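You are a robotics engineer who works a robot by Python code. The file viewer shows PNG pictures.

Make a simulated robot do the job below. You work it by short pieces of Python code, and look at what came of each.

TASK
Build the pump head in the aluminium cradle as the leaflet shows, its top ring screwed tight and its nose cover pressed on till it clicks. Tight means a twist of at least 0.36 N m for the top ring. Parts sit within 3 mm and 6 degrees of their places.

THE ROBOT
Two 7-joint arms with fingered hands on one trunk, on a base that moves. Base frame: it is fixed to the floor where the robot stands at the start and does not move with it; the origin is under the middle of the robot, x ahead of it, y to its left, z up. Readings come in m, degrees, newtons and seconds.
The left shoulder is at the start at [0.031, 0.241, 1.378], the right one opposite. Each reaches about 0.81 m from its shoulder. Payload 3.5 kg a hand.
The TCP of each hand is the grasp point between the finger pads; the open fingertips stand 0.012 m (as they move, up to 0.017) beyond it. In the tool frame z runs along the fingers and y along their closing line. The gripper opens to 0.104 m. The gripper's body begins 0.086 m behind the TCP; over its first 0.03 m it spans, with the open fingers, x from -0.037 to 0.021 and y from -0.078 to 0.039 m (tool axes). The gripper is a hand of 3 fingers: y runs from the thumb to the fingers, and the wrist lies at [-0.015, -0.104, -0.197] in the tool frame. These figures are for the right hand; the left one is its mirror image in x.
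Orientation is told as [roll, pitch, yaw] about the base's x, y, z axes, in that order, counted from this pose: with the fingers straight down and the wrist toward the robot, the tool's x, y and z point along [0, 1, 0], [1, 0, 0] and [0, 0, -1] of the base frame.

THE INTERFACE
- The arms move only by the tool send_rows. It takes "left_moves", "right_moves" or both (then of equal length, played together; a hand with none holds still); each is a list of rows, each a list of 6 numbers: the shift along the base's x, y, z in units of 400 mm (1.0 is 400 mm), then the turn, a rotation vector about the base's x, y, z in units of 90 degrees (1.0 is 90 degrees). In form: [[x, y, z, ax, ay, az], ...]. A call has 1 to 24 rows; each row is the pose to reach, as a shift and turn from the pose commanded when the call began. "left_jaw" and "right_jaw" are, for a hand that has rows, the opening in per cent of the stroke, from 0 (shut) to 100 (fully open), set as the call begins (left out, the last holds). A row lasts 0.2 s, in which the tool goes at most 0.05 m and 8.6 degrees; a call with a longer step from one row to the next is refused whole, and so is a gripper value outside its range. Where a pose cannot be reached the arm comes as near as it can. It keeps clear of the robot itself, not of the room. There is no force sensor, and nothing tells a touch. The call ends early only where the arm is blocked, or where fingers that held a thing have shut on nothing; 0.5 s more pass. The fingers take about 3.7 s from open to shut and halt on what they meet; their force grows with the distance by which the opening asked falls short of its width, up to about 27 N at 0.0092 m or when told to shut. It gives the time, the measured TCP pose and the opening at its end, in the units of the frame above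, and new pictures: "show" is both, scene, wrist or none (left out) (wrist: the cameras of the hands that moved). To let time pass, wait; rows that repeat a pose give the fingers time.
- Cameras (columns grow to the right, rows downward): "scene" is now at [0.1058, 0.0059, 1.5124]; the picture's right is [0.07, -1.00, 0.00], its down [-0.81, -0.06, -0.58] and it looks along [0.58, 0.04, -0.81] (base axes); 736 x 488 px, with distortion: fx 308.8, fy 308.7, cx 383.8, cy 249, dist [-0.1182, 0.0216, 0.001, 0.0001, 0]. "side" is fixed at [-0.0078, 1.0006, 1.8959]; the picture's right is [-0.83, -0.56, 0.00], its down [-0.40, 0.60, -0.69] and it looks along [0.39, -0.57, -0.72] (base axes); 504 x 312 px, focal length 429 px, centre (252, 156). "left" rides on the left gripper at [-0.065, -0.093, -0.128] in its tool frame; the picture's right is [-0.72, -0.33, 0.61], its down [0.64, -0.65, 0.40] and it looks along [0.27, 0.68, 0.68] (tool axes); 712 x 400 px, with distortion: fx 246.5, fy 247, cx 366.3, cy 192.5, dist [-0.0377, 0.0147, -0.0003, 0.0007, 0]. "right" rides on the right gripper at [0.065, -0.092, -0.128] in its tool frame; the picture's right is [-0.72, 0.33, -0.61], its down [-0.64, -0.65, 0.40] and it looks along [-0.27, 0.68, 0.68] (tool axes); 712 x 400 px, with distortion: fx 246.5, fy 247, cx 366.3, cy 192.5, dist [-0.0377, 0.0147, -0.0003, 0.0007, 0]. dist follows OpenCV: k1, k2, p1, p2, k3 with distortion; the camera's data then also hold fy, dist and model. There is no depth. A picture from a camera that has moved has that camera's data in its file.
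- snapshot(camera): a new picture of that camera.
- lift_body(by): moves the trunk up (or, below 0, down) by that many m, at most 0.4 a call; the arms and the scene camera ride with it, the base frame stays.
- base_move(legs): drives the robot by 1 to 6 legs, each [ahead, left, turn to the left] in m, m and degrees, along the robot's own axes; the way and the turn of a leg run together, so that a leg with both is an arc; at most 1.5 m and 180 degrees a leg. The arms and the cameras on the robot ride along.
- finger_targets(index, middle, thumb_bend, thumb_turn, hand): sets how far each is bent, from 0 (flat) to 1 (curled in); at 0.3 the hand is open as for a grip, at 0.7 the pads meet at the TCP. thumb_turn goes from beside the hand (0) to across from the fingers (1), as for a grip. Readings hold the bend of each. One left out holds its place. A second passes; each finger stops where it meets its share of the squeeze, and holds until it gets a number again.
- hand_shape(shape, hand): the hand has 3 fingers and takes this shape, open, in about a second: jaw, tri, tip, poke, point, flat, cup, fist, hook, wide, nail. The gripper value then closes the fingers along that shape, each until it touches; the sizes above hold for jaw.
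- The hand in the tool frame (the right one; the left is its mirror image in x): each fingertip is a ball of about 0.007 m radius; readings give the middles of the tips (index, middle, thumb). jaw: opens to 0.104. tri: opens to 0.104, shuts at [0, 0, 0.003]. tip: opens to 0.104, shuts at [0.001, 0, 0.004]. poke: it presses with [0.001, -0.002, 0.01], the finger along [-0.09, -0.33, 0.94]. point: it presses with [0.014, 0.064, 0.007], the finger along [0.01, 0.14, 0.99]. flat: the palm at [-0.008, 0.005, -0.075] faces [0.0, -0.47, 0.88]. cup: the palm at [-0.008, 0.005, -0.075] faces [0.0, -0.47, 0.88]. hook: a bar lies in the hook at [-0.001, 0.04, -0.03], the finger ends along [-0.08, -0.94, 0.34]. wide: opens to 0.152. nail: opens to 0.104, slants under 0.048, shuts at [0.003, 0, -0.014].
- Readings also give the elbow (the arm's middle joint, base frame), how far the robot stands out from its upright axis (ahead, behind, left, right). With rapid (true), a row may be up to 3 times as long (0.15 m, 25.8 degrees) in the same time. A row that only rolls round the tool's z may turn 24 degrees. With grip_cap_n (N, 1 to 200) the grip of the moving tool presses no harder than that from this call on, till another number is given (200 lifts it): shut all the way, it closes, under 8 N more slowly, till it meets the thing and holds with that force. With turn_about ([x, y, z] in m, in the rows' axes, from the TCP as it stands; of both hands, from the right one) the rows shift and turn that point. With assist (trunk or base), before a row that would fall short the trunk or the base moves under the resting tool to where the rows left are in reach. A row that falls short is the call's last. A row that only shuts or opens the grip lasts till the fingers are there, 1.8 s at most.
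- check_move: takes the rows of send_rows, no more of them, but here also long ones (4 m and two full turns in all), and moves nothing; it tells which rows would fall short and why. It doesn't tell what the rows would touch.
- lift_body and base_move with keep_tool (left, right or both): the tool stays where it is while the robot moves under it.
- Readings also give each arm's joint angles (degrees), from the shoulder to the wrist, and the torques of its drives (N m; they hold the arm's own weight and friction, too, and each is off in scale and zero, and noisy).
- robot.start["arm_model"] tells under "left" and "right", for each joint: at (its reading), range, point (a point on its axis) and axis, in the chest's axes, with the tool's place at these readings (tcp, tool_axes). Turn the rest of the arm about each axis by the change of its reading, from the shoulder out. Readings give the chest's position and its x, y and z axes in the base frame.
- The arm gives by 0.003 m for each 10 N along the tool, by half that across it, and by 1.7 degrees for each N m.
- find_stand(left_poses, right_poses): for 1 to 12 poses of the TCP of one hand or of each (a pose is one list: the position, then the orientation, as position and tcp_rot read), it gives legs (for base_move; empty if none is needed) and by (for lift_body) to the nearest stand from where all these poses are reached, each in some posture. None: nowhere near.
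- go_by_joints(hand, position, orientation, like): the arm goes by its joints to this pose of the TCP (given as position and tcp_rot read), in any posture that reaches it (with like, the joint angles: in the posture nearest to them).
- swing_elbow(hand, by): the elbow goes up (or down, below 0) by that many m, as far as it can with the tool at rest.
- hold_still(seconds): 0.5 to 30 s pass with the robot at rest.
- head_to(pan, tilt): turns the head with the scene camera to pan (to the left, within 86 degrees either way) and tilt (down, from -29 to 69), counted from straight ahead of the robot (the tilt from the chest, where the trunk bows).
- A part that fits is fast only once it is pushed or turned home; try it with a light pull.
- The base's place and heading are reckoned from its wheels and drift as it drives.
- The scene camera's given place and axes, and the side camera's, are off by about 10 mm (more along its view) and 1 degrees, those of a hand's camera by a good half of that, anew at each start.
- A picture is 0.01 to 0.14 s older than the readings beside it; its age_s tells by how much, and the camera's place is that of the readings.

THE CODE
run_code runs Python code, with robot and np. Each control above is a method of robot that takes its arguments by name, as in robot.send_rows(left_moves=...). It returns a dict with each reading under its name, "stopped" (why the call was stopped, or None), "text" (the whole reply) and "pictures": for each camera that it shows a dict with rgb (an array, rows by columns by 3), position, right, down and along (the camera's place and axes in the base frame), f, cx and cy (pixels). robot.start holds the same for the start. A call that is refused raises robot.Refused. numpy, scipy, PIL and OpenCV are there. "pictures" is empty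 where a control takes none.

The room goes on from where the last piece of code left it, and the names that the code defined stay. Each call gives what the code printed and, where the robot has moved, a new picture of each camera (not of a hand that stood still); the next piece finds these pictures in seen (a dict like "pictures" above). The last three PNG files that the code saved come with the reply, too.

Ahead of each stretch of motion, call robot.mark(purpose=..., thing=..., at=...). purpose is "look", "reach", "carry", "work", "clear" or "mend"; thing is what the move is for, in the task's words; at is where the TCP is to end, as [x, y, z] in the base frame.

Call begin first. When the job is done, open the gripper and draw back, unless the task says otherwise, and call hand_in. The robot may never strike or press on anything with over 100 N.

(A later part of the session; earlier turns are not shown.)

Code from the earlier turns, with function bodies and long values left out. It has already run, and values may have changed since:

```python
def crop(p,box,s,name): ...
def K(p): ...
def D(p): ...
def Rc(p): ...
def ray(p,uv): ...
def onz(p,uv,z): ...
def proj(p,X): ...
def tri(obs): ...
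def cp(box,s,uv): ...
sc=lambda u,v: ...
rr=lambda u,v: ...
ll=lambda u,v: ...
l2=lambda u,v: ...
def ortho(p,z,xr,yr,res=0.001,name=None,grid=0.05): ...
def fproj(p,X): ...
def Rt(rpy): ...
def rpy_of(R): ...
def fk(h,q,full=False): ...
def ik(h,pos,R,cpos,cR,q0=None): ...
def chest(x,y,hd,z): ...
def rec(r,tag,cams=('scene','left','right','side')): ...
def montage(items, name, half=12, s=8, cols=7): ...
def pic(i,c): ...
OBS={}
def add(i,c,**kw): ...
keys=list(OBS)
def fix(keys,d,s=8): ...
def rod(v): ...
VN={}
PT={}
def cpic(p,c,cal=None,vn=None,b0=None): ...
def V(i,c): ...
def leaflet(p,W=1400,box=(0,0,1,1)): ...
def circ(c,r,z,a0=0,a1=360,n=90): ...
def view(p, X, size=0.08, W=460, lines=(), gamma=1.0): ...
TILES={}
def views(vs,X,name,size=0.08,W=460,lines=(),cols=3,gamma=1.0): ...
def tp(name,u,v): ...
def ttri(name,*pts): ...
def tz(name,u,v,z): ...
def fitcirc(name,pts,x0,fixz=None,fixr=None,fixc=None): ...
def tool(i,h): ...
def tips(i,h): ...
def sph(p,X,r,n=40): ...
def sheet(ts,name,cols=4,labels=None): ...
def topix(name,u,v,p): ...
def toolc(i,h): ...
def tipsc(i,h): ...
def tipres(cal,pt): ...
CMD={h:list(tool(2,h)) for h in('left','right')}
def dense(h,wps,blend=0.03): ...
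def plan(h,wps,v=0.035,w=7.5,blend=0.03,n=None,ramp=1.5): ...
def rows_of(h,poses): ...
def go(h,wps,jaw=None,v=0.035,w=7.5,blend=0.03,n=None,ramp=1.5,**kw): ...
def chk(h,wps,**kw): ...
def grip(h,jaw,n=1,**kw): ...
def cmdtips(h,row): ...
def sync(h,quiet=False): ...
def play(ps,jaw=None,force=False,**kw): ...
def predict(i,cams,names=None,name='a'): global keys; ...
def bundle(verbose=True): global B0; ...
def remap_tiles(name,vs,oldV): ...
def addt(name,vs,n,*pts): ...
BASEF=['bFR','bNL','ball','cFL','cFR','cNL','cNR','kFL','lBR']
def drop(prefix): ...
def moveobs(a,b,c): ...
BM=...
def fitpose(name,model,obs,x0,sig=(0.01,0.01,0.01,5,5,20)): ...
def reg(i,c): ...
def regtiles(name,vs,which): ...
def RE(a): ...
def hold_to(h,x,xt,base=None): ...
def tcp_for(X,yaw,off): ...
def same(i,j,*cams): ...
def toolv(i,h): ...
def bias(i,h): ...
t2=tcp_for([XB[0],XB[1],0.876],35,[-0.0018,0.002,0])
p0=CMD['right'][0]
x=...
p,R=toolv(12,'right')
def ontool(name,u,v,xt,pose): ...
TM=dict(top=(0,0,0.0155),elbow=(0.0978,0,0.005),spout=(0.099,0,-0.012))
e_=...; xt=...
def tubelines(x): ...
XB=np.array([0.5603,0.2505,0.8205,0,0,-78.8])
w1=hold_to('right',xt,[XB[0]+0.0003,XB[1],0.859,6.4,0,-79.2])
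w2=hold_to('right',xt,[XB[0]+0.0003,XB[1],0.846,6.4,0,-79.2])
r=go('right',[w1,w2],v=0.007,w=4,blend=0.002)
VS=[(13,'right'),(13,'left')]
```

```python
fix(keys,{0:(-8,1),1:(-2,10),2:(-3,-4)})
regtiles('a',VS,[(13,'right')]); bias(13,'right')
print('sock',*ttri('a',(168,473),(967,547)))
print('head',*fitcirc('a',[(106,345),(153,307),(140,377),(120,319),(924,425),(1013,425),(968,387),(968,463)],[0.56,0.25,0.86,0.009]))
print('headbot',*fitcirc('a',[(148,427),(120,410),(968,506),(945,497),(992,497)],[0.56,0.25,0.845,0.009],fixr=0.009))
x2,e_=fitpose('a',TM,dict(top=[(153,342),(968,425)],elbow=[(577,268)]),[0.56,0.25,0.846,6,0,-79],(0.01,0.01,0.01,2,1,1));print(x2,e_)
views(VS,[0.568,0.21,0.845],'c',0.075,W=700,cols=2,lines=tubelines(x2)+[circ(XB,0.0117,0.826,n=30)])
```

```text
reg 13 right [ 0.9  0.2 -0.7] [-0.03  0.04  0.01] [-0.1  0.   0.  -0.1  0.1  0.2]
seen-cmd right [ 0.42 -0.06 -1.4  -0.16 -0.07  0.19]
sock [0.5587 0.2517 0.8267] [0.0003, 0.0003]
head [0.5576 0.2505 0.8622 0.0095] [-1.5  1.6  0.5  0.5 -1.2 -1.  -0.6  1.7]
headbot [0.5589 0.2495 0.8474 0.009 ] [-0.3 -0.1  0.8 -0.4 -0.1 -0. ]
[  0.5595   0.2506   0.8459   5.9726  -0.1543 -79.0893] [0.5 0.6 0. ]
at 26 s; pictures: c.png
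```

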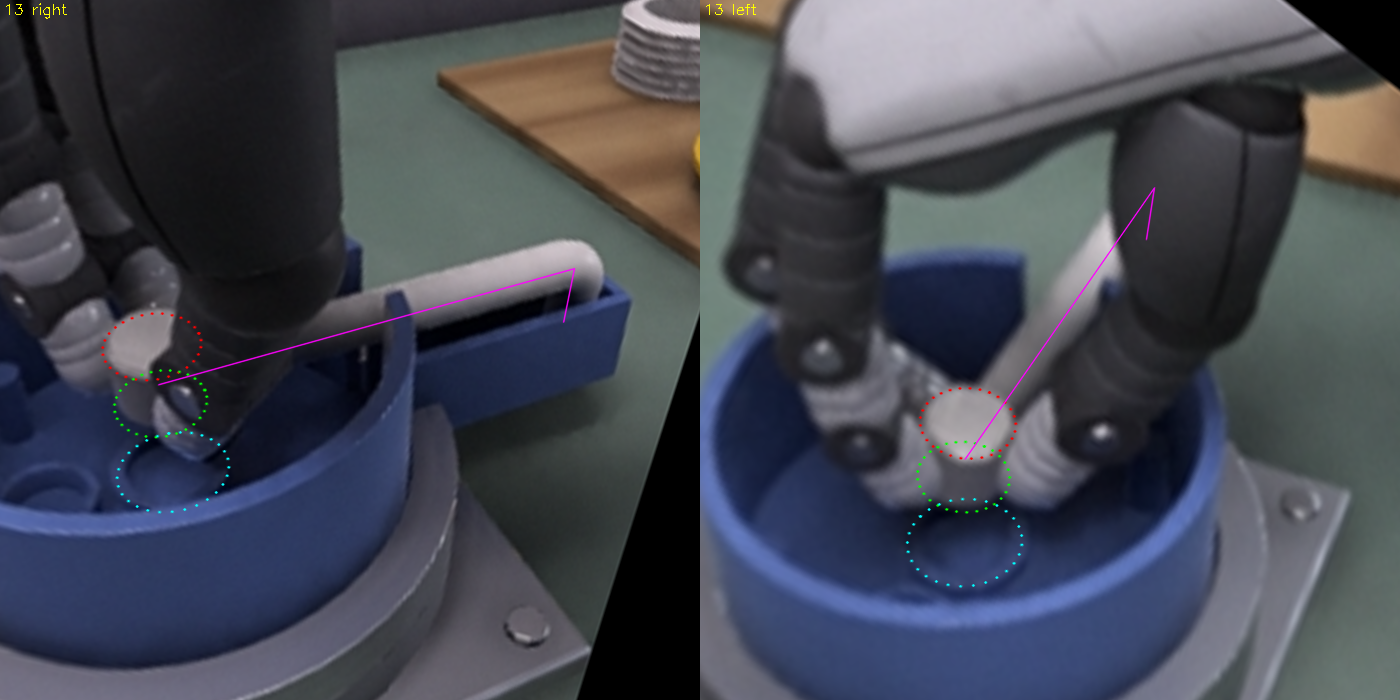

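```python
p0=CMD['right'][0]
r=go('right',[(p0+[0,0.0009,-0.006],None),(p0+[0,0.001,-0.0195],None)],v=0.006)
e=rec(r,'tubein'); same(14,6,'scene');same(14,10,'left')
VS=[(14,'right'),(14,'left')]
views(VS,[0.568,0.21,0.84],'a',0.085,W=700,cols=2)
```

```text
right t 27.7 n 5 [0.5576, 0.2525, 0.8393] [-2.6, -9.7, 32.0] err [ 0.   0.8  1.3 -0.3 -0.1  0. ] w 0.0066 
   tips [[0.0046, 0.0113, 0.0054], [-0.0107, 0.0119, 0.0043], [-0.0009, -0.0135, 0.0035]] 
   q [16.1, 9.2, -59.7, 107.3, -17.6, -70.5, 42.0] tq [2.95, -2.86, 0.64, 4.79, -0.07, 0.29, 0.16]
STOP None ["right joints allow a turn about the tool's z of: [30.0, -210.0]"]
at 28 s; pictures: scene, right, side, a.png
```

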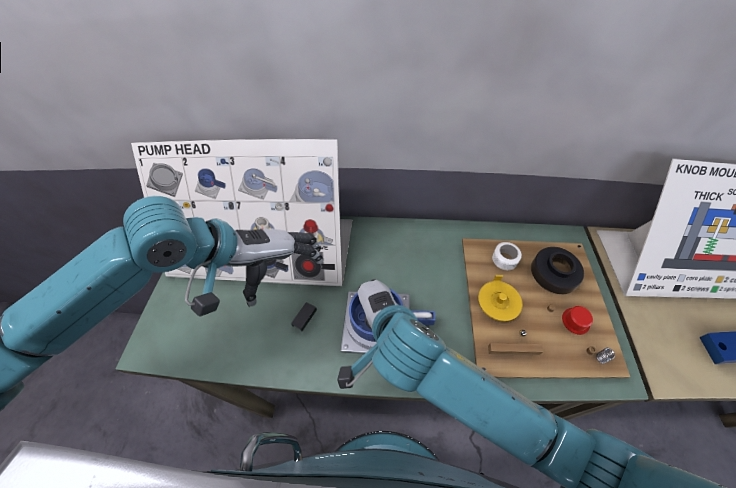

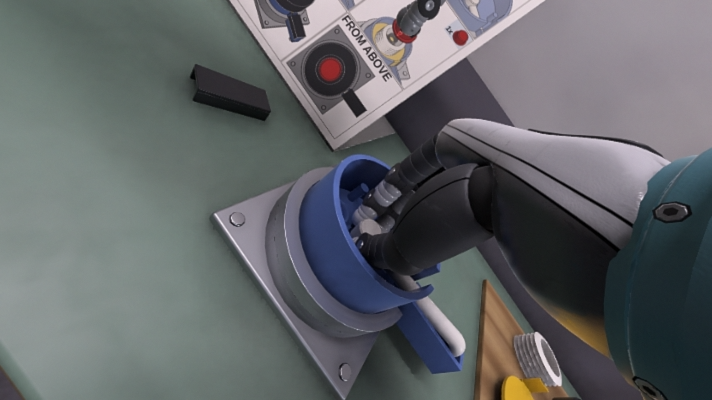

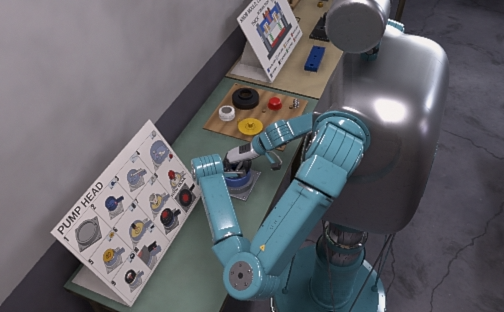

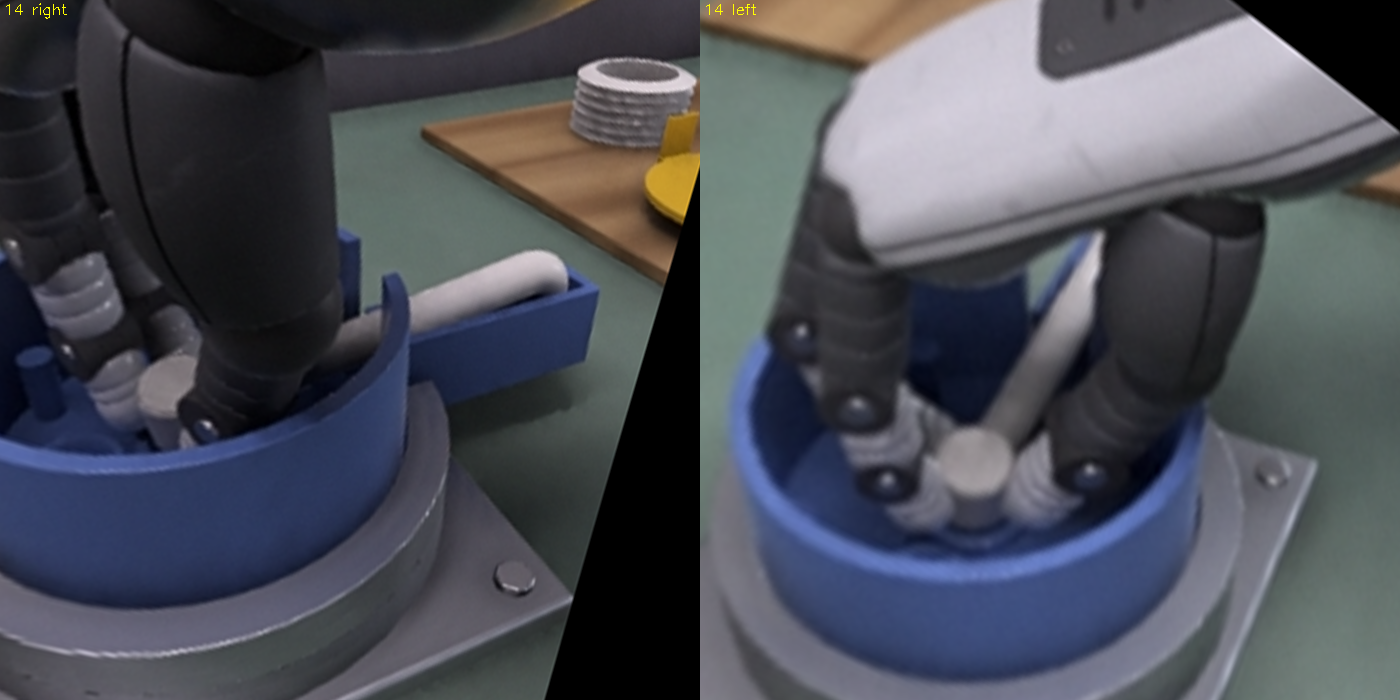

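```python
addt('a',VS,'cNR',(515,578)); OBS[(14,'right','cNL')]=np.array([236.6,218.6]); regtiles('a',VS,[(14,'right')]); bias(14,'right')
def inbody(X,x=None):
    x=XB if x is None else x
    return (np.array(X)-x[:3])@RE(x[3:])
def frombody(X,x=None):
    x=XB if x is None else x
    return np.array(X)@RE(x[3:]).T+x[:3]
x3,e_=fitpose('a',TM,dict(top=[(178,385),(976,461)],elbow=[(543,275)]),[0.56,0.25,0.827,6,-6,-79],(0.01,0.01,0.01,2,5,0.5));print(x3,e_,inbody(x3[:3]),[inbody(frombody(TM[k],x3)) for k in TM])
print(fitpose('a',BM,dict(nn=[(600,289)],nb=[(585,361)],post1=[(34,357)],slotf=[(361,238)],slotn=[(399,271)]),XB,(0.003,0.003,0.0003,.1,.1,1)))
views([(9,'right'),(8,'right'),(10,'scene'),(4,'left'),(14,'right'),(14,'scene')],frombody([0.095,0,0.015]),'c',0.03,W=460)
ts=TILES['c'][0]; ts[3]=view(V(4,'left'),[0.718,0.203,0.815],0.03,460); ts[1]=view(V(11,'right'),[0.576,-0.08,0.825],0.03,460); sheet(ts,'c',3)
```

```text
reg 14 right [ 0.4  0.2 -1. ] [ 0.   -0.01  0.05] [-0.1 -0.   0.1  0. ]
seen-cmd right [ 0.38  0.19 -0.26 -0.31 -0.06  0.16]
[  0.5601   0.2498   0.8281   6.2484  -7.9459 -78.8548] [0.3 0.3 0.1] [ 0.0007 -0.0003  0.0076] [array([-0.0015, -0.002 ,  0.0229]), array([ 0.0968, -0.001 ,  0.0261]), array([0.1004, 0.0009, 0.0095])]
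(array([  0.5608,   0.2511,   0.8203,   0.0032,   0.0489, -79.0979]), array([0.3, 0.3, 0.2, 0.4, 0.2]))
at 28 s; pictures: c.png
```

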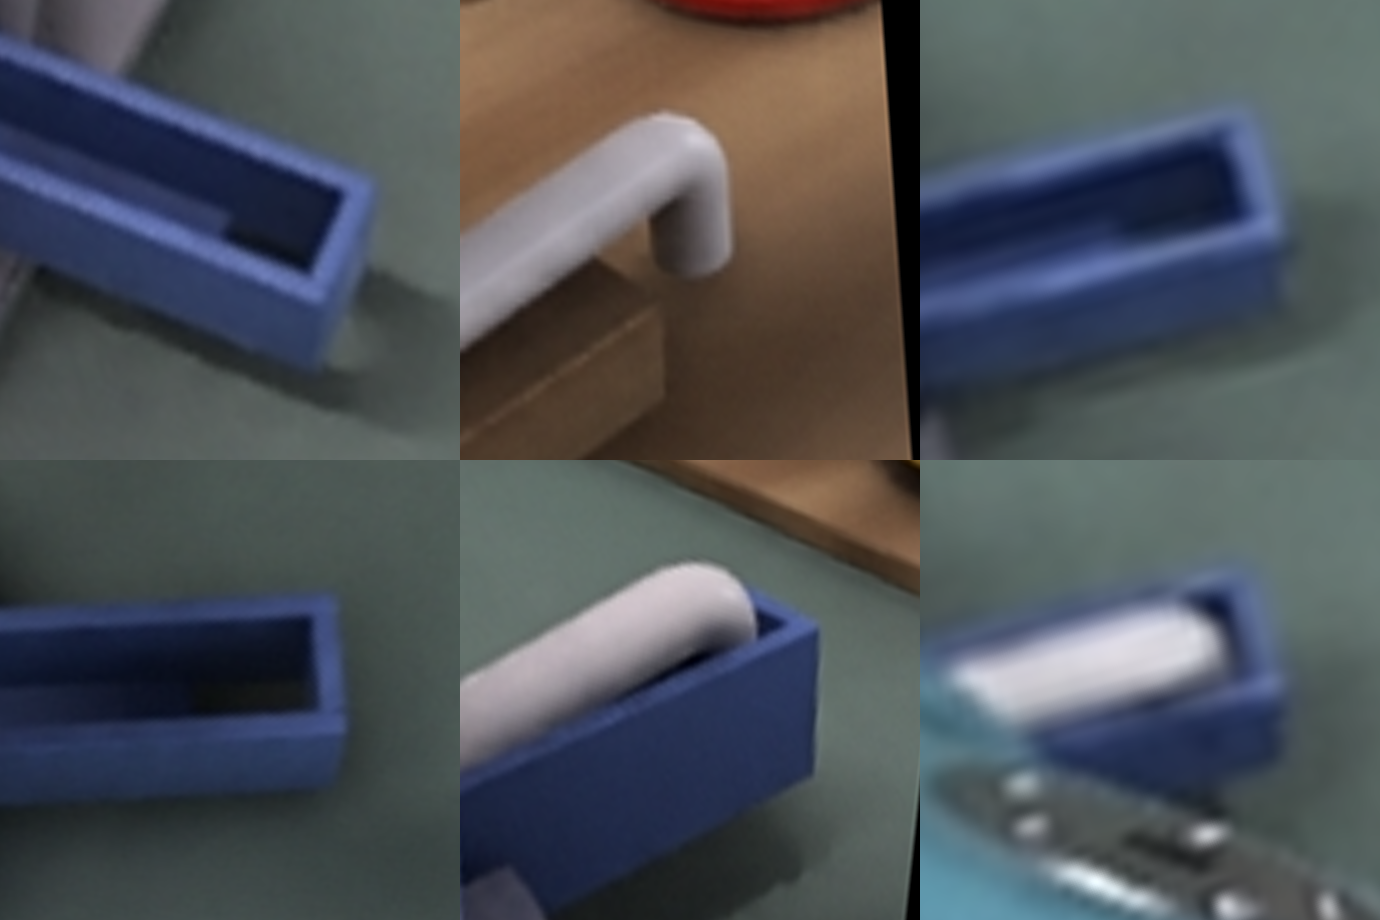

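```python
robot.mark(purpose='clear',thing='white tube',at=(CMD['right'][0]+[0,0,0.05]).tolist())
r=grip('right',18)
e=rec(r,'tuberel'); same(15,6,'scene');same(15,10,'left')
VS=[(15,'right'),(15,'left')]
views(VS,[0.568,0.21,0.84],'a',0.085,W=700,cols=2)
```

```text
right t 29.0 n 1 [0.5574, 0.2514, 0.8386] [-2.5, -9.6, 32.1] err [-0.2 -0.3  0.6 -0.3  0.1  0.2] w 0.0219 
   tips [[0.0057, 0.0168, 0.0041], [-0.011, 0.0165, 0.0042], [0.0, -0.0177, 0.0021]] 
   q [16.1, 9.3, -59.7, 107.2, -17.5, -70.4, 42.0] tq [3.55, -3.77, 0.56, 4.59, 0.13, 0.15, 0.08]
STOP None ["right joints allow a turn about the tool's z of: [30.0, -210.0]"]
at 29 s; pictures: scene, right, side, a.png
```

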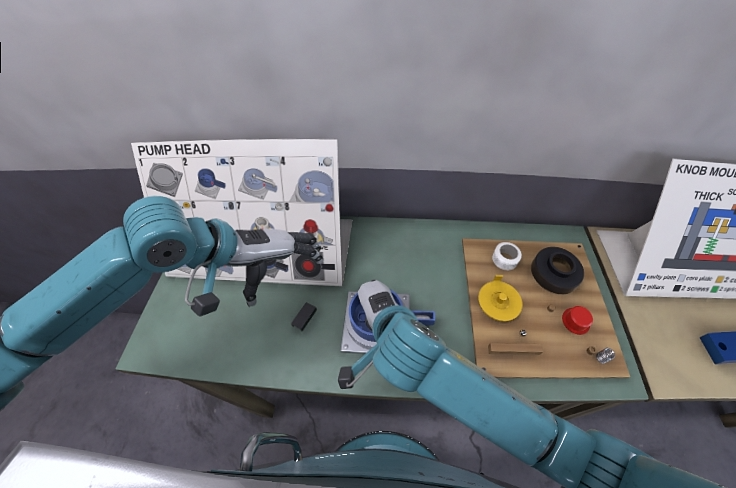

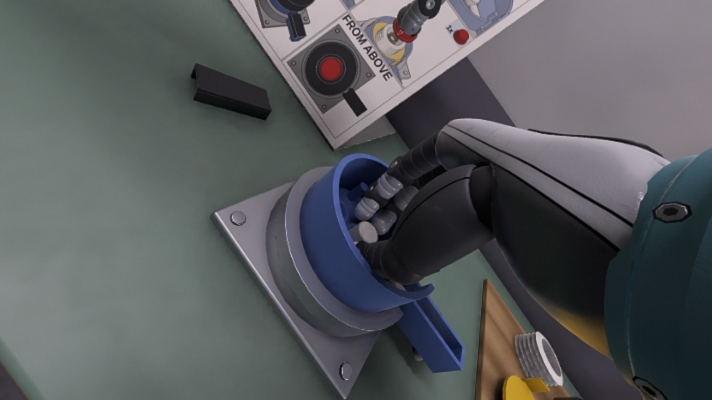

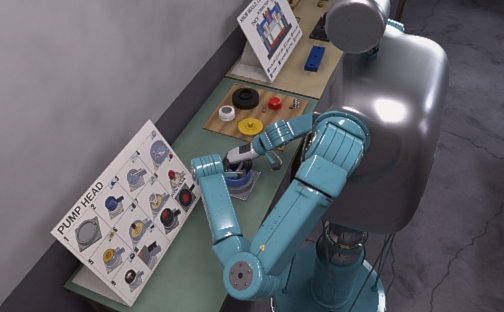

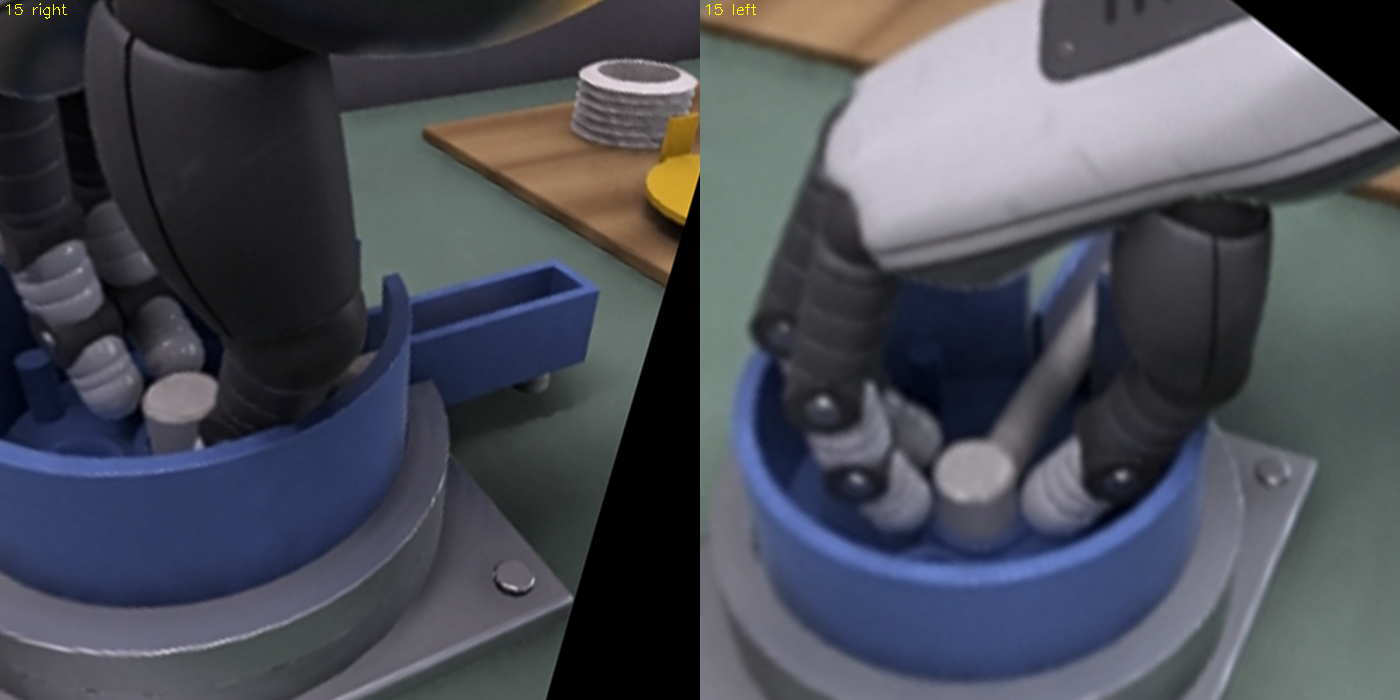

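```python
VN[(15,'right')]=VN[(14,'right')]; 
X,e_=ttri('a',(181,398),(975,470)); print('head top',inbody(X),e_)
p0=CMD['right'][0]
r=go('right',[(p0+[-0.002,0,0.04],None),(p0+[0,-0.025,0.062],[0,-3,38])],v=0.025,blend=0.02)
BALL=PT['ball'].copy()
tb=tcp_for(BALL,75,[0.001,0,0.0035])
robot.mark(purpose='reach',thing='steel ball',at=tb.tolist())
r=robot.hand_shape(shape='tip',hand='right'); cur=r; print(r['right_fingertips'])
r=go('right',[(tb+[0,0.02,0.065],75),(tb+[0,0,0.022],75)],jaw=22,v=0.028)
e=rec(r,'overball'); same(16,6,'scene');same(16,10,'left')
predict(-1,['right'],BASEF,name='b')
views([(16,'left'),(16,'scene')],[0.568,0.22,0.84],'a',0.085,W=600,cols=2)
```

```text
head top [-0.0009 -0.0013  0.0192] [0.0003, 0.0003]
right t 30.5 n 5 [0.5579, 0.226, 0.8994] [0.2, -2.9, 38.4] err [ 0.3 -0.7 -0.6  0.1  0.2  0.4] w 0.0187 
   tips [[0.0057, 0.0168, 0.0041], [-0.011, 0.0165, 0.0042], [0.0002, -0.0167, 0.0029]] 
   q [22.3, 12.7, -53.8, 119.2, 2.6, -83.7, 31.3] tq [5.38, -3.04, 1.78, 4.78, -0.27, 0.54, 0.07]
STOP None ["right joints allow a turn about the tool's z of: [40.0, -230.0]"]
[[0.001, 0.059, 0.0016], [-0.009, -0.0032, -0.0446], [-0.0008, -0.0575, 0.0024]]
right t 34.4 n 12 [0.6006, -0.0334, 0.8431] [-0.2, -0.2, 75.4] err [ 0.1  0.7  0.2  0.1 -0.2  0.4] w 0.0231 
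   tips [[-0.0001, 0.0189, 0.0041], [-0.0092, -0.0036, -0.0468], [0.0007, -0.0189, 0.0026]] 
   q [18.6, 61.1, -41.0, 108.5, 78.0, -46.8, -40.2] tq [4.35, 9.88, 3.45, 3.24, 0.35, 0.56, 0.14]
STOP None ["right joints allow a turn about the tool's z of: [150.0, -170.0]"]
at 34 s; pictures: scene, right, side, b.png, a.png
```

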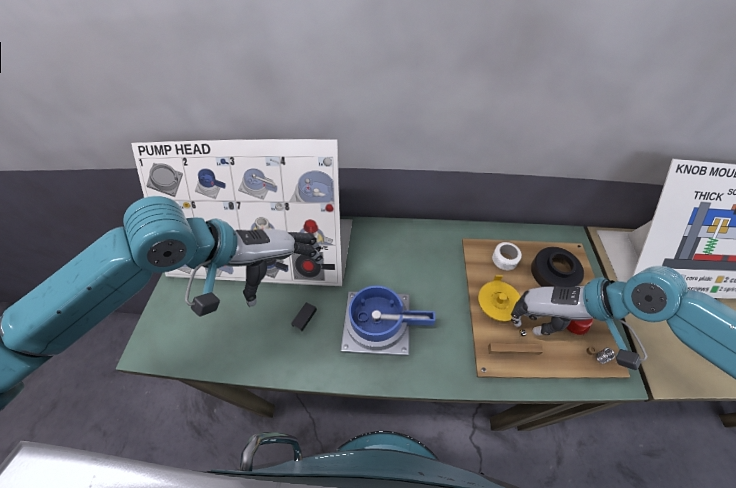

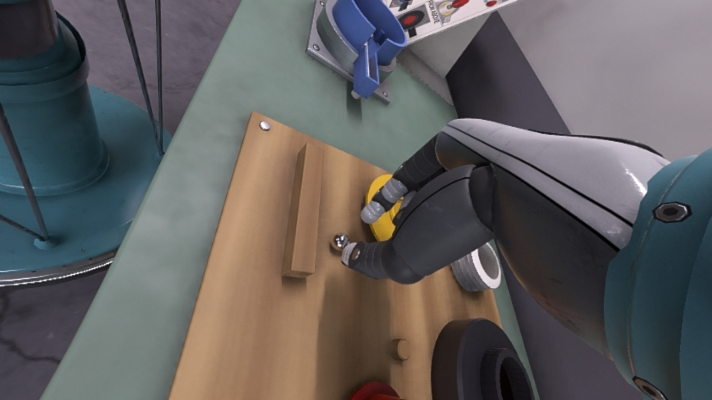

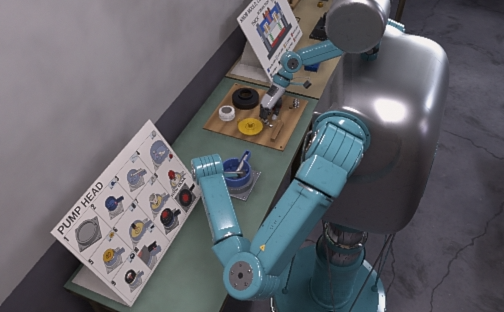

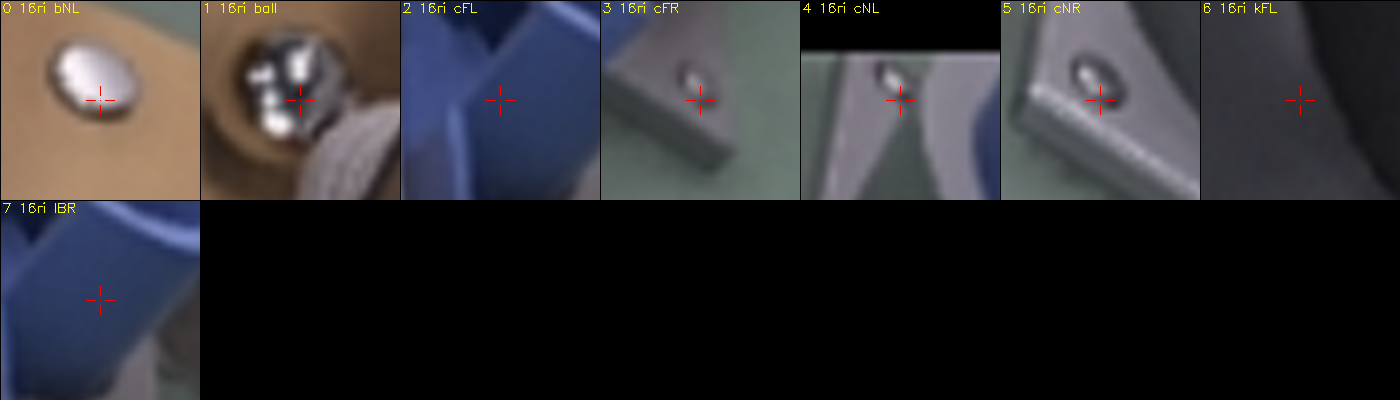

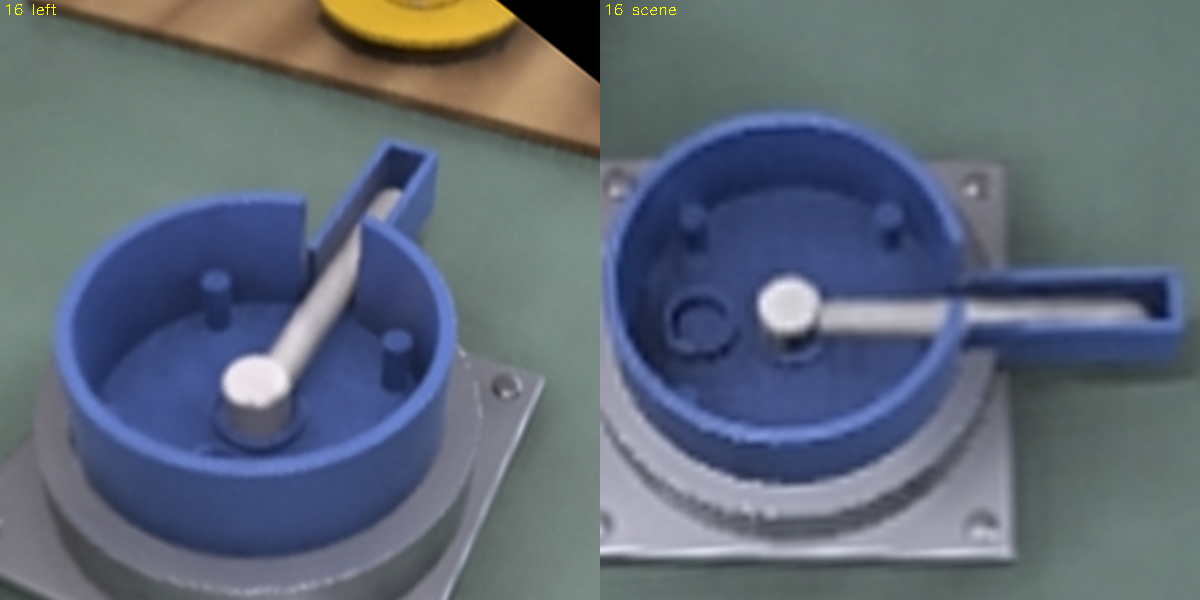

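```python
fix(keys,{0:(-6,-20),1:(-8,-15),2:None,3:(-3,-16),4:(-7,-22),5:(-1,-18),6:None,7:None})
drop('B_'); bundle(); b=bias(16,'right')
same(16,6,'scene');same(16,10,'left')
BALL=PT['ball'].copy()
ts=[view(V(*v),BALL+[0,0,0.008],0.03,460,[sph(V(*v),BALL,0.0055)]+[sph(V(*v),t,0.007) for t in (toolv(16,'right')[0]+np.array(cur['right_fingertips'])@toolv(16,'right')[1].T)[[0,2]] if v[0]==16]) for v in [(16,'right'),(16,'scene'),(6,'right'),(9,'left'),(11,'right'),(2,'right')]]
sheet(ts,'a',3)
```

```text
big (0, 'right', 'kFL') [-0.85    0.1532]
  big (0, 'scene', 'cNL') [-0.5482  0.5982]
  big (2, 'right', 'lBR') [-0.9608 -0.1186]
cost 102.77598789234962 257 cradle [0.5603 0.2503 0.8084]
left [-0.2  0.4 -6.1] [-0.34  0.26 -0.2 ] +- [0.5 0.5 0.8] [0.1  0.09 0.08]
right [-0.9  5.9 -3.3] [-0.09  0.03  0.2 ] +- [0.5 0.6 0.8] [0.1  0.09 0.08]
scene [ 9.9  4.  18.9] [ 0.5  -0.22  0.36] +- [1.1 1.5 1. ] [0.14 0.1  0.09]
side [-0.6  1.4 18. ] [0.23 0.22 0.49] +- [4.1 3.4 3.1] [0.16 0.19 0.18]
bFR [ 0.8573 -0.176   0.8093] [1.4 1.  0.8]
bNL [0.5135 0.0351 0.8093] [0.6 0.5 0.8]
ball [ 0.5991 -0.0338  0.8177] [0.7 0.5 0.9]
cFL [0.6034 0.3149 0.8084] [0.6 0.4 0.8]
cFR [0.6248 0.2071 0.8084] [0.6 0.4 0.8]
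cNL [0.4957 0.2934 0.8084] [0.6 0.5 0.8]
cNR [0.5172 0.1856 0.8085] [0.6 0.4 0.8]
kFL [0.8124 0.1064 0.806 ] [0.9 0.6 1. ]
lBL [0.5385 0.756  0.8052] [1.1 1.3 0.9]
lBR [0.6205 0.3436 0.8049] [0.7 0.5 0.8]
lTL [0.6873 0.7864 1.0645] [1.3 1.3 0.9]
lTR [0.7692 0.3731 1.0644] [0.9 0.6 0.8]
seen-cmd right [ 1.38 -0.76  0.51  0.02 -0.22  0.25]
at 34 s; pictures: a.png
```

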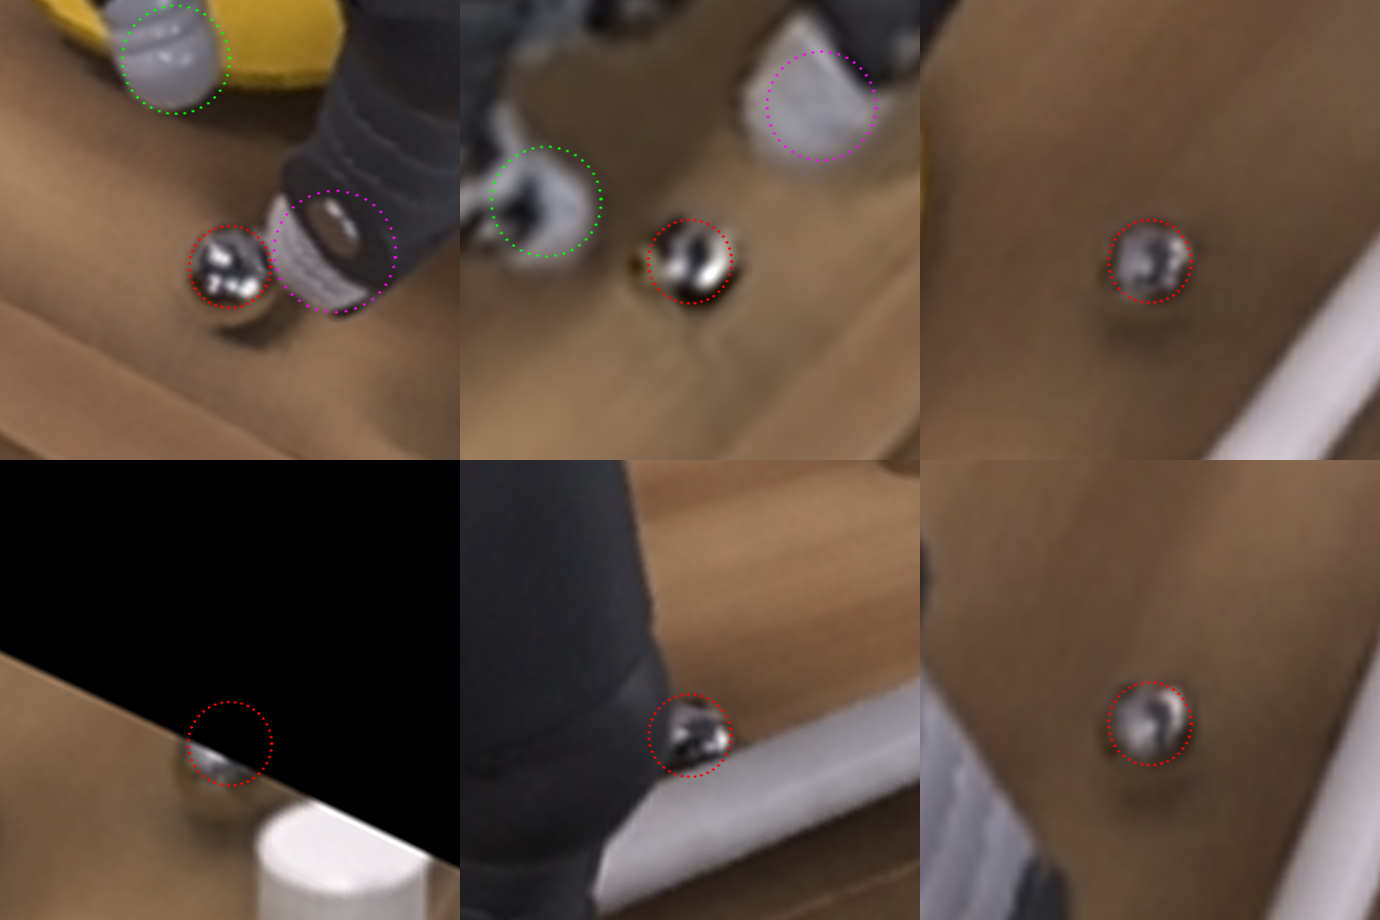

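```python
tb=tcp_for(BALL+[0,0,0.0004],75,[0.0005,0.0003,0.0033])-np.array([1.1,-0.6,0.2])/1000
robot.mark(purpose='reach',thing='steel ball',at=tb.tolist())
r=go('right',[(tb,75)],v=0.01,jaw=18)
r=grip('right',0,grip_cap_n=5)
e=rec(r,'ballgrip'); same(17,6,'scene');same(17,10,'left')
views([(17,'right'),(17,'scene')],BALL,'a',0.03,W=560,cols=2,lines=[BALL])
```

```text
right t 35.4 n 4 [0.5985, -0.0323, 0.8212] [-0.1, -0.1, 75.4] err [ 0.1  1.3  0.   0.1 -0.1  0.4] w 0.0178 
   tips [[-0.0002, 0.016, 0.0038], [-0.0092, -0.0036, -0.0468], [-0.0013, -0.0164, 0.0035]] 
   q [17.5, 59.1, -42.0, 105.6, 77.3, -45.1, -42.5] tq [4.32, 9.31, 3.74, 3.28, 0.33, 0.55, 0.06]
STOP None ["right joints allow a turn about the tool's z of: [160.0, -170.0]"]
right t 36.6 n 1 [0.5987, -0.0324, 0.8217] [-0.2, -0.1, 75.4] err [ 0.3  1.2  0.5  0.  -0.2  0.4] w 0.0068 
   tips [[0.0011, 0.0115, 0.0042], [-0.0092, -0.0036, -0.0528], [0.0, -0.0124, 0.0037]] 
   q [17.5, 59.2, -42.0, 105.6, 77.3, -45.1, -42.4] tq [4.4, 10.33, 3.78, 3.22, 0.42, 0.46, 0.12]
STOP None ["right joints allow a turn about the tool's z of: [160.0, -170.0]"]
at 37 s; pictures: scene, right, side, a.png
```

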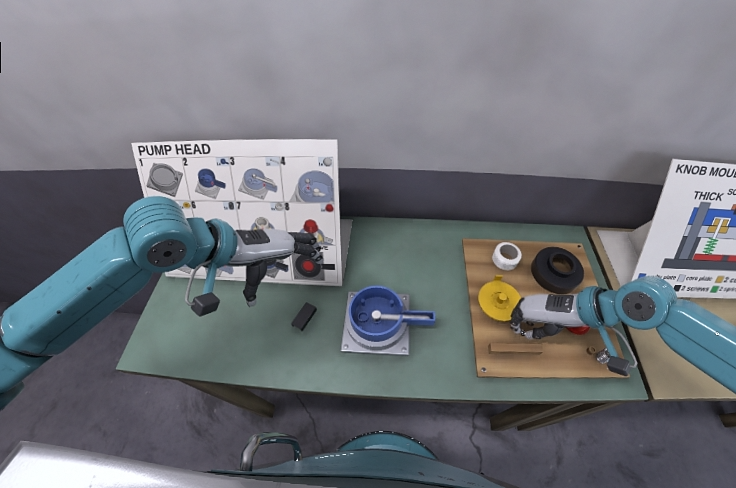

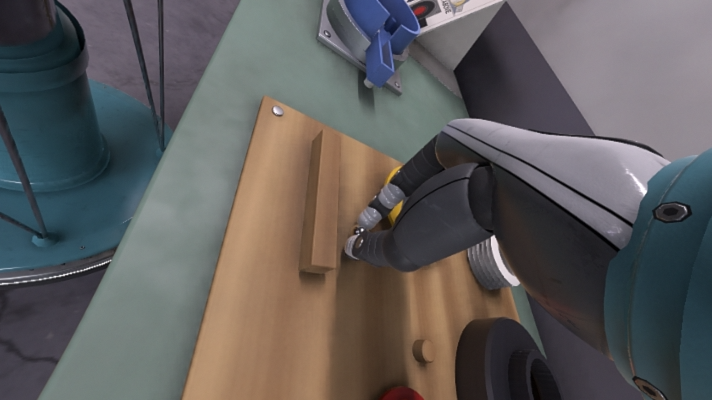

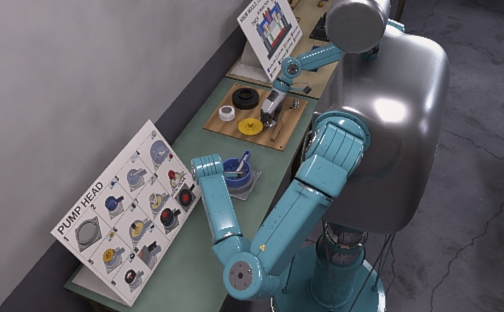

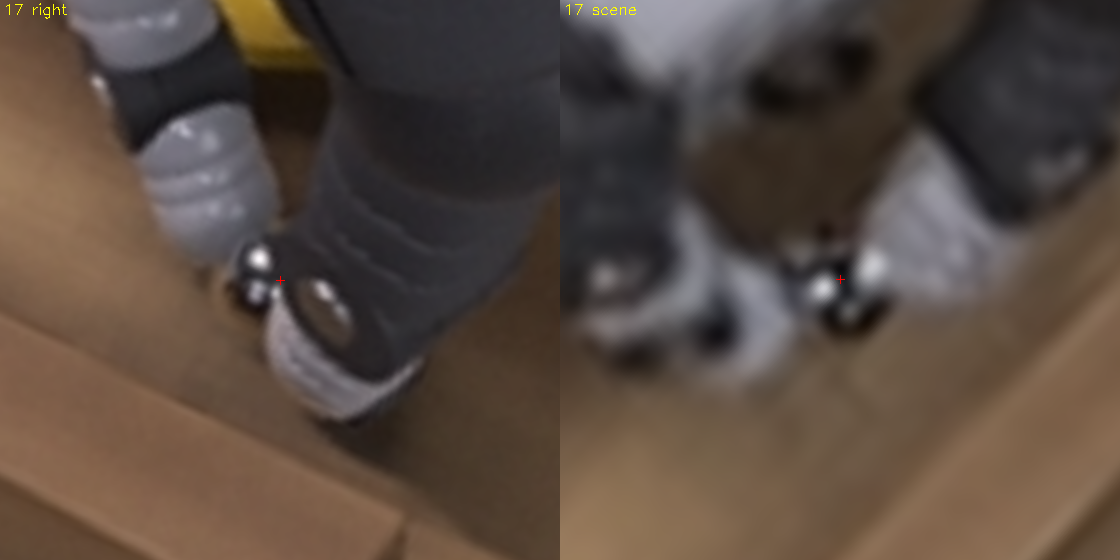

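```python
XB=np.array([0.5599,0.2506,0.8212,0,0,-78.9])
def chain(pts,n=8):
    pts=np.array(pts,float); return np.concatenate([np.linspace(a,b,n) for a,b in zip(pts[:-1],pts[1:])])
def handsph(half,shape='tip'):
    d=half-0.0115; xi=[0.001,0.0035,0.006,0.011] if shape=='tip' else [0.006,0.0075,0.009,0.012]
    S=[chain([(xi[0],0.0115+d,0.004,0.007),(xi[1],0.0195+d*.95,-0.011,0.0075),(xi[2],0.029+d*.6,-0.028,0.0095),(xi[3],0.028,-0.07,0.011)]),
       chain([(0,-0.0124-d,0.0035,0.0085),(0,-0.0215-d*.85,-0.017,0.0105),(-0.003,-0.031-d*.45,-0.047,0.0135),(-0.005,-0.027,-0.08,0.02)])]
    if shape!='tip': S.append(chain([(-0.011,0.0115+d,0.004,0.007),(-0.0115,0.024+d*.9,-0.008,0.0075),(-0.012,0.039+d*.55,-0.0235,0.0095),(-0.013,0.03,-0.07,0.011)]))
    else: S.append(chain([(-0.009,-0.0036,-0.05,0.007),(-0.01,0.0,-0.034,0.0075),(-0.012,0.022,-0.024,0.0095),(-0.013,0.03,-0.07,0.011)]))
    return np.concatenate(S)
def sd_cyl(Q,c,r0,r1,top):
    rr=np.hypot(Q[:,0]-c[0],Q[:,1]-c[1]); dr=np.maximum(r0-rr,rr-r1) if r0>0 else rr-r1; dz=Q[:,2]-top
    return np.where((dr<0)&(dz<0),np.maximum(dr,dz),np.hypot(np.maximum(dr,0),np.maximum(dz,0)))
OBST={'wall':((0,0),0.0465,0.05,0.0425),'head':((0,0),0,0.009,0.019),'seat':((-0.026,0),0.0084,0.0107,0.007),'p1':((-0.0283,0.0283),0,0.004,0.019),'p3':((-0.0283,-0.0283),0,0.004,0.019)}
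def clear(p,R,S,ob=None):
    Q=inbody(p+S[:,:3]@R.T); return {k:round(float((sd_cyl(Q,*v)-S[:,3]).min()*1000),1) for k,v in (ob or OBST).items()}
def Rlean(yaw,side,back): return Rt([0,0,yaw])@RE([0,side,0])@RE([-back,0,0])
print('hand top dir in tool-yaw0 for side=20',Rlean(0,20,0)@[0,0,-1],' back=20',Rlean(0,0,20)@[0,0,-1])
Sx=handsph(0.0145)
for hgt in (0.016,0.019,0.022,0.025):
    res=[]
    for yaw in range(-10,41,5):
        for side in range(10,41,5):
            for back in range(-10,21,5):
                R=Rlean(yaw,side,back); p=frombody([-0.026,0,hgt])-R@[0.0005,0,0.004]; c=clear(p,R,Sx); res.append((min(c.values()),yaw,side,back,c))
    res.sort(key=lambda t:-t[0]); print(hgt,res[0]); print('   ',[t for t in res if t[2]<=25][0])
```

```text
hand top dir in tool-yaw0 for side=20 [ 0.     -0.342   0.9397]  back=20 [-0.342   0.      0.9397]
0.016 (0.8, 25, 25, 5, {'wall': 1.4, 'head': 7.6, 'seat': 0.8, 'p1': 1.4, 'p3': 1.3})
    (0.8, 25, 25, 5, {'wall': 1.4, 'head': 7.6, 'seat': 0.8, 'p1': 1.4, 'p3': 1.3})
0.019 (2.5, 35, 40, 10, {'wall': 3.7, 'head': 4.2, 'seat': 2.5, 'p1': 3.4, 'p3': 3.4})
    (2.3, 35, 25, 10, {'wall': 2.3, 'head': 5.6, 'seat': 2.3, 'p1': 4.3, 'p3': 3.5})
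0.022 (4.0, 40, 30, 15, {'wall': 4.8, 'head': 5.0, 'seat': 4.0, 'p1': 6.4, 'p3': 4.3})
    (3.9, 40, 25, 15, {'wall': 4.1, 'head': 5.1, 'seat': 3.9, 'p1': 6.6, 'p3': 4.4})
0.025 (4.6, 40, 30, 15, {'wall': 5.2, 'head': 6.2, 'seat': 6.8, 'p1': 8.0, 'p3': 4.6})
    (4.5, 40, 15, 20, {'wall': 4.5, 'head': 5.9, 'seat': 5.3, 'p1': 9.5, 'p3': 4.7})
at 37 s; pictures: none, as the robot has not moved
```

```python
Rb=Rlean(35,28,12); ob=np.array([0.0005,0,0.004])
for hgt in (0.019,0.025,0.035,0.045): print(clear(frombody([-0.026,0,hgt])-Rb@ob,Rb,Sx))
t1=frombody([-0.026,0,0.045])-Rb@ob
robot.mark(purpose='carry',thing='steel ball',at=(frombody([-0.026,0,0.019])-Rb@ob).tolist())
p0=CMD['right'][0]
r=go('right',[(p0+[0,0,0.02],75),(p0+[-0.005,0.04,0.075],Rlean(70,3,1)),(t1+[0,-0.01,0.03],Rb),(t1,Rb)],v=0.028,blend=0.03,ramp=2)
e=rec(r,'ballover'); same(18,6,'scene');same(18,10,'left')
predict(-1,['right'],['cNL','cNR','cFL','lBR'],name='b')
VS=[(18,'right'),(18,'left')]
views(VS,frombody([-0.02,0,0.03]),'a',0.05,W=700,cols=2)
```

```text
{'wall': 3.8, 'head': 5.5, 'seat': 1.9, 'p1': 4.3, 'p3': 3.3}
{'wall': 5.0, 'head': 7.5, 'seat': 7.5, 'p1': 7.3, 'p3': 4.0}
{'wall': 5.8, 'head': 12.4, 'seat': 17.3, 'p1': 14.9, 'p3': 9.5}
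{'wall': 7.0, 'head': 19.8, 'seat': 27.2, 'p1': 24.0, 'p3': 17.8}
right t 40.3 n 16 [0.5569, 0.275, 0.868] [28.5, -10.5, 29.5] err [ 1.4  1.2 -1.4 -0.1  0.1  0.2] w 0.0063 
   tips [[-0.0009, 0.0121, 0.0039], [-0.0093, -0.0028, -0.0567], [0.0, -0.0124, 0.0037]] 
   q [9.7, 11.9, -43.0, 109.5, 13.4, -50.0, 34.0] tq [4.16, -2.2, 1.09, 5.78, 0.06, 0.9, 0.08]
STOP None ["right joints allow a turn about the tool's z of: [20.0, -40.0]"]
at 40 s; pictures: scene, right, side, b.png, a.png
```

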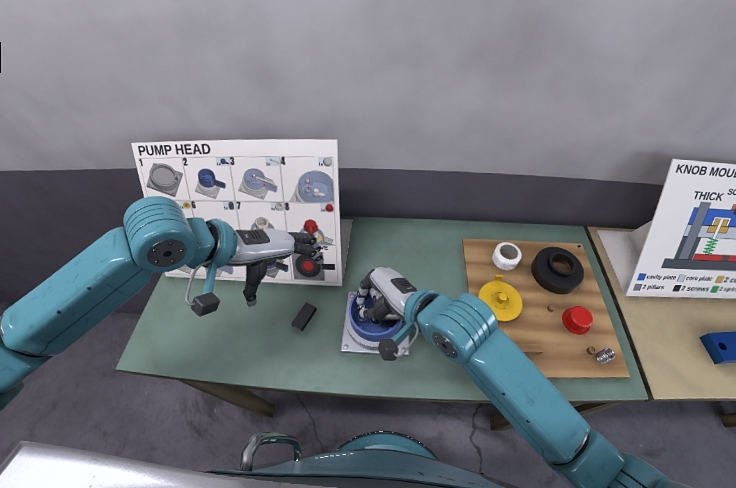

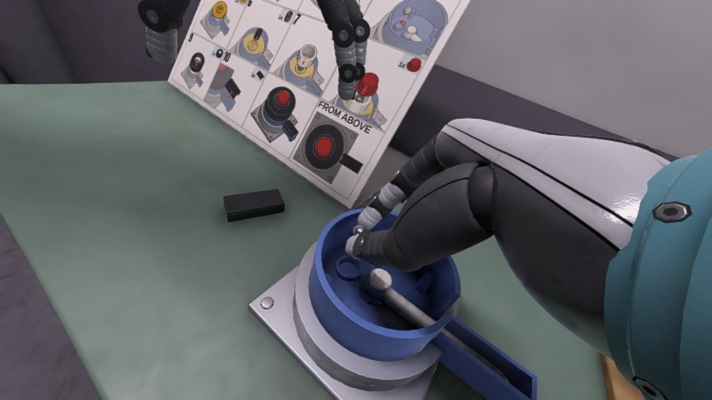

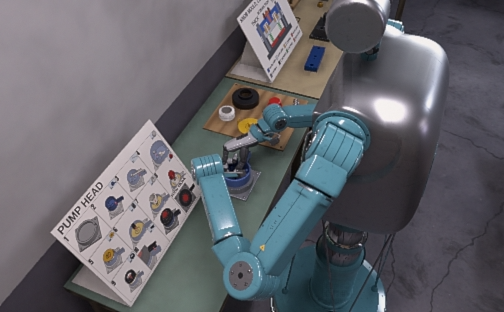

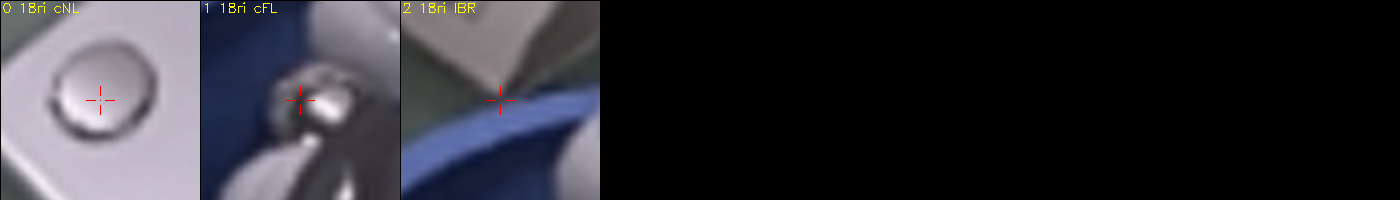

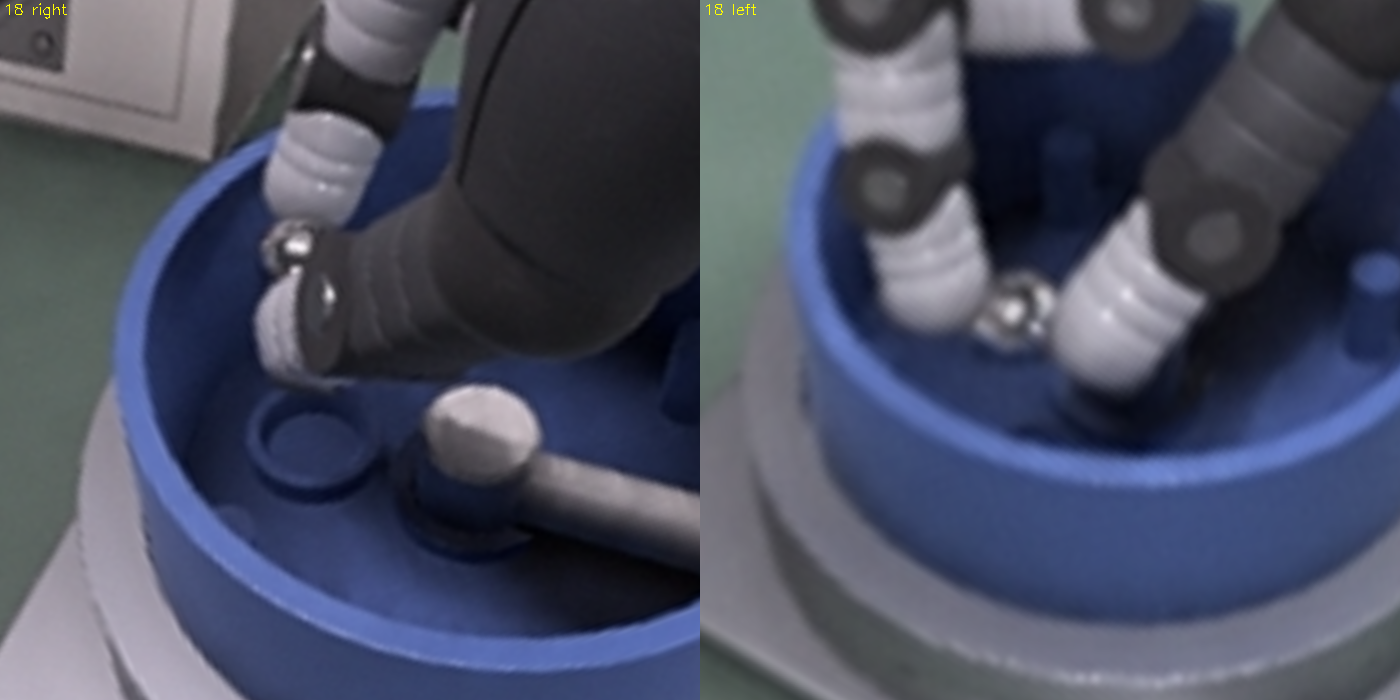

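```python
fix(keys,{0:(2,-9),1:None,2:(-2,-6)})
regtiles('a',VS,[(18,'right')]); bias(18,'right')
Xb,e_=ttri('a',(297,252),(1014,312)); print('ball',inbody(Xb),e_)
Xs=tz('a',312,436,XB[2]+0.007); print('seat',inbody(Xs),'head',inbody(tz('a',483,434,XB[2]+0.0188)))
p,R=toolv(18,'right'); print((Xb-p)@R)
```

```text
reg 18 right [-0.4 -0.4 -0.1] [-0.07  0.04  0.03] [-0.1 -0.   0.1  0.1]
seen-cmd right [ 0.84 -0.14 -1.25 -0.01  0.11  0.18]
ball [-0.0277  0.0009  0.0449] [0.0003, 0.0003]
seat [-0.0255 -0.001   0.007 ] head [ 0.0012 -0.0004  0.0188]
[0.0026 0.001  0.0041]
at 40 s; pictures: none, as the robot has not moved
```

```python
d=frombody([-0.0259,-0.0006,0.019])-Xb; p0=CMD['right'][0]
print(clear(p+d,R,Sx))
r=go('right',[(p0+[d[0],d[1],-0.01],None),(p0+d,None)],v=0.008)
e=rec(r,'balllow',('right',)); 
r=grip('right',14)
e=rec(r,'ballrel'); same(20,6,'scene');same(20,10,'left')
views([(19,'right'),(20,'right'),(20,'scene')],frombody([-0.02,0,0.02]),'a',0.04,W=460,cols=3)
```

```text
{'wall': 4.4, 'head': 4.5, 'seat': 1.8, 'p1': 4.4, 'p3': 4.1}
right t 41.9 n 5 [0.5546, 0.2728, 0.8433] [28.5, -10.4, 29.5] err [ 0.2  1.1 -0.3 -0.1  0.1  0.2] w 0.0066 
   tips [[-0.0009, 0.0121, 0.0039], [-0.0093, -0.0028, -0.0567], [0.0, -0.0124, 0.0037]] 
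   q [8.6, 12.3, -43.4, 105.4, 13.5, -44.9, 33.0] tq [4.12, -3.44, 1.08, 5.8, 0.0, 0.83, 0.1]
STOP None ["right joints allow a turn about the tool's z of: [20.0, -40.0]"]
right t 43.2 n 1 [0.5547, 0.2728, 0.8436] [28.5, -10.5, 29.5] err [ 0.3  1.1  0.  -0.1  0.1  0.2] w 0.0126 
   tips [[0.0011, 0.0152, 0.0034], [-0.0092, -0.0044, -0.0525], [0.0012, -0.0151, 0.0036]] 
   q [8.6, 12.3, -43.4, 105.4, 13.5, -44.9, 33.0] tq [3.98, -2.42, 0.93, 5.55, 0.11, 0.94, 0.07]
STOP None ["right joints allow a turn about the tool's z of: [20.0, -40.0]"]
at 43 s; pictures: scene, right, side, a.png
```

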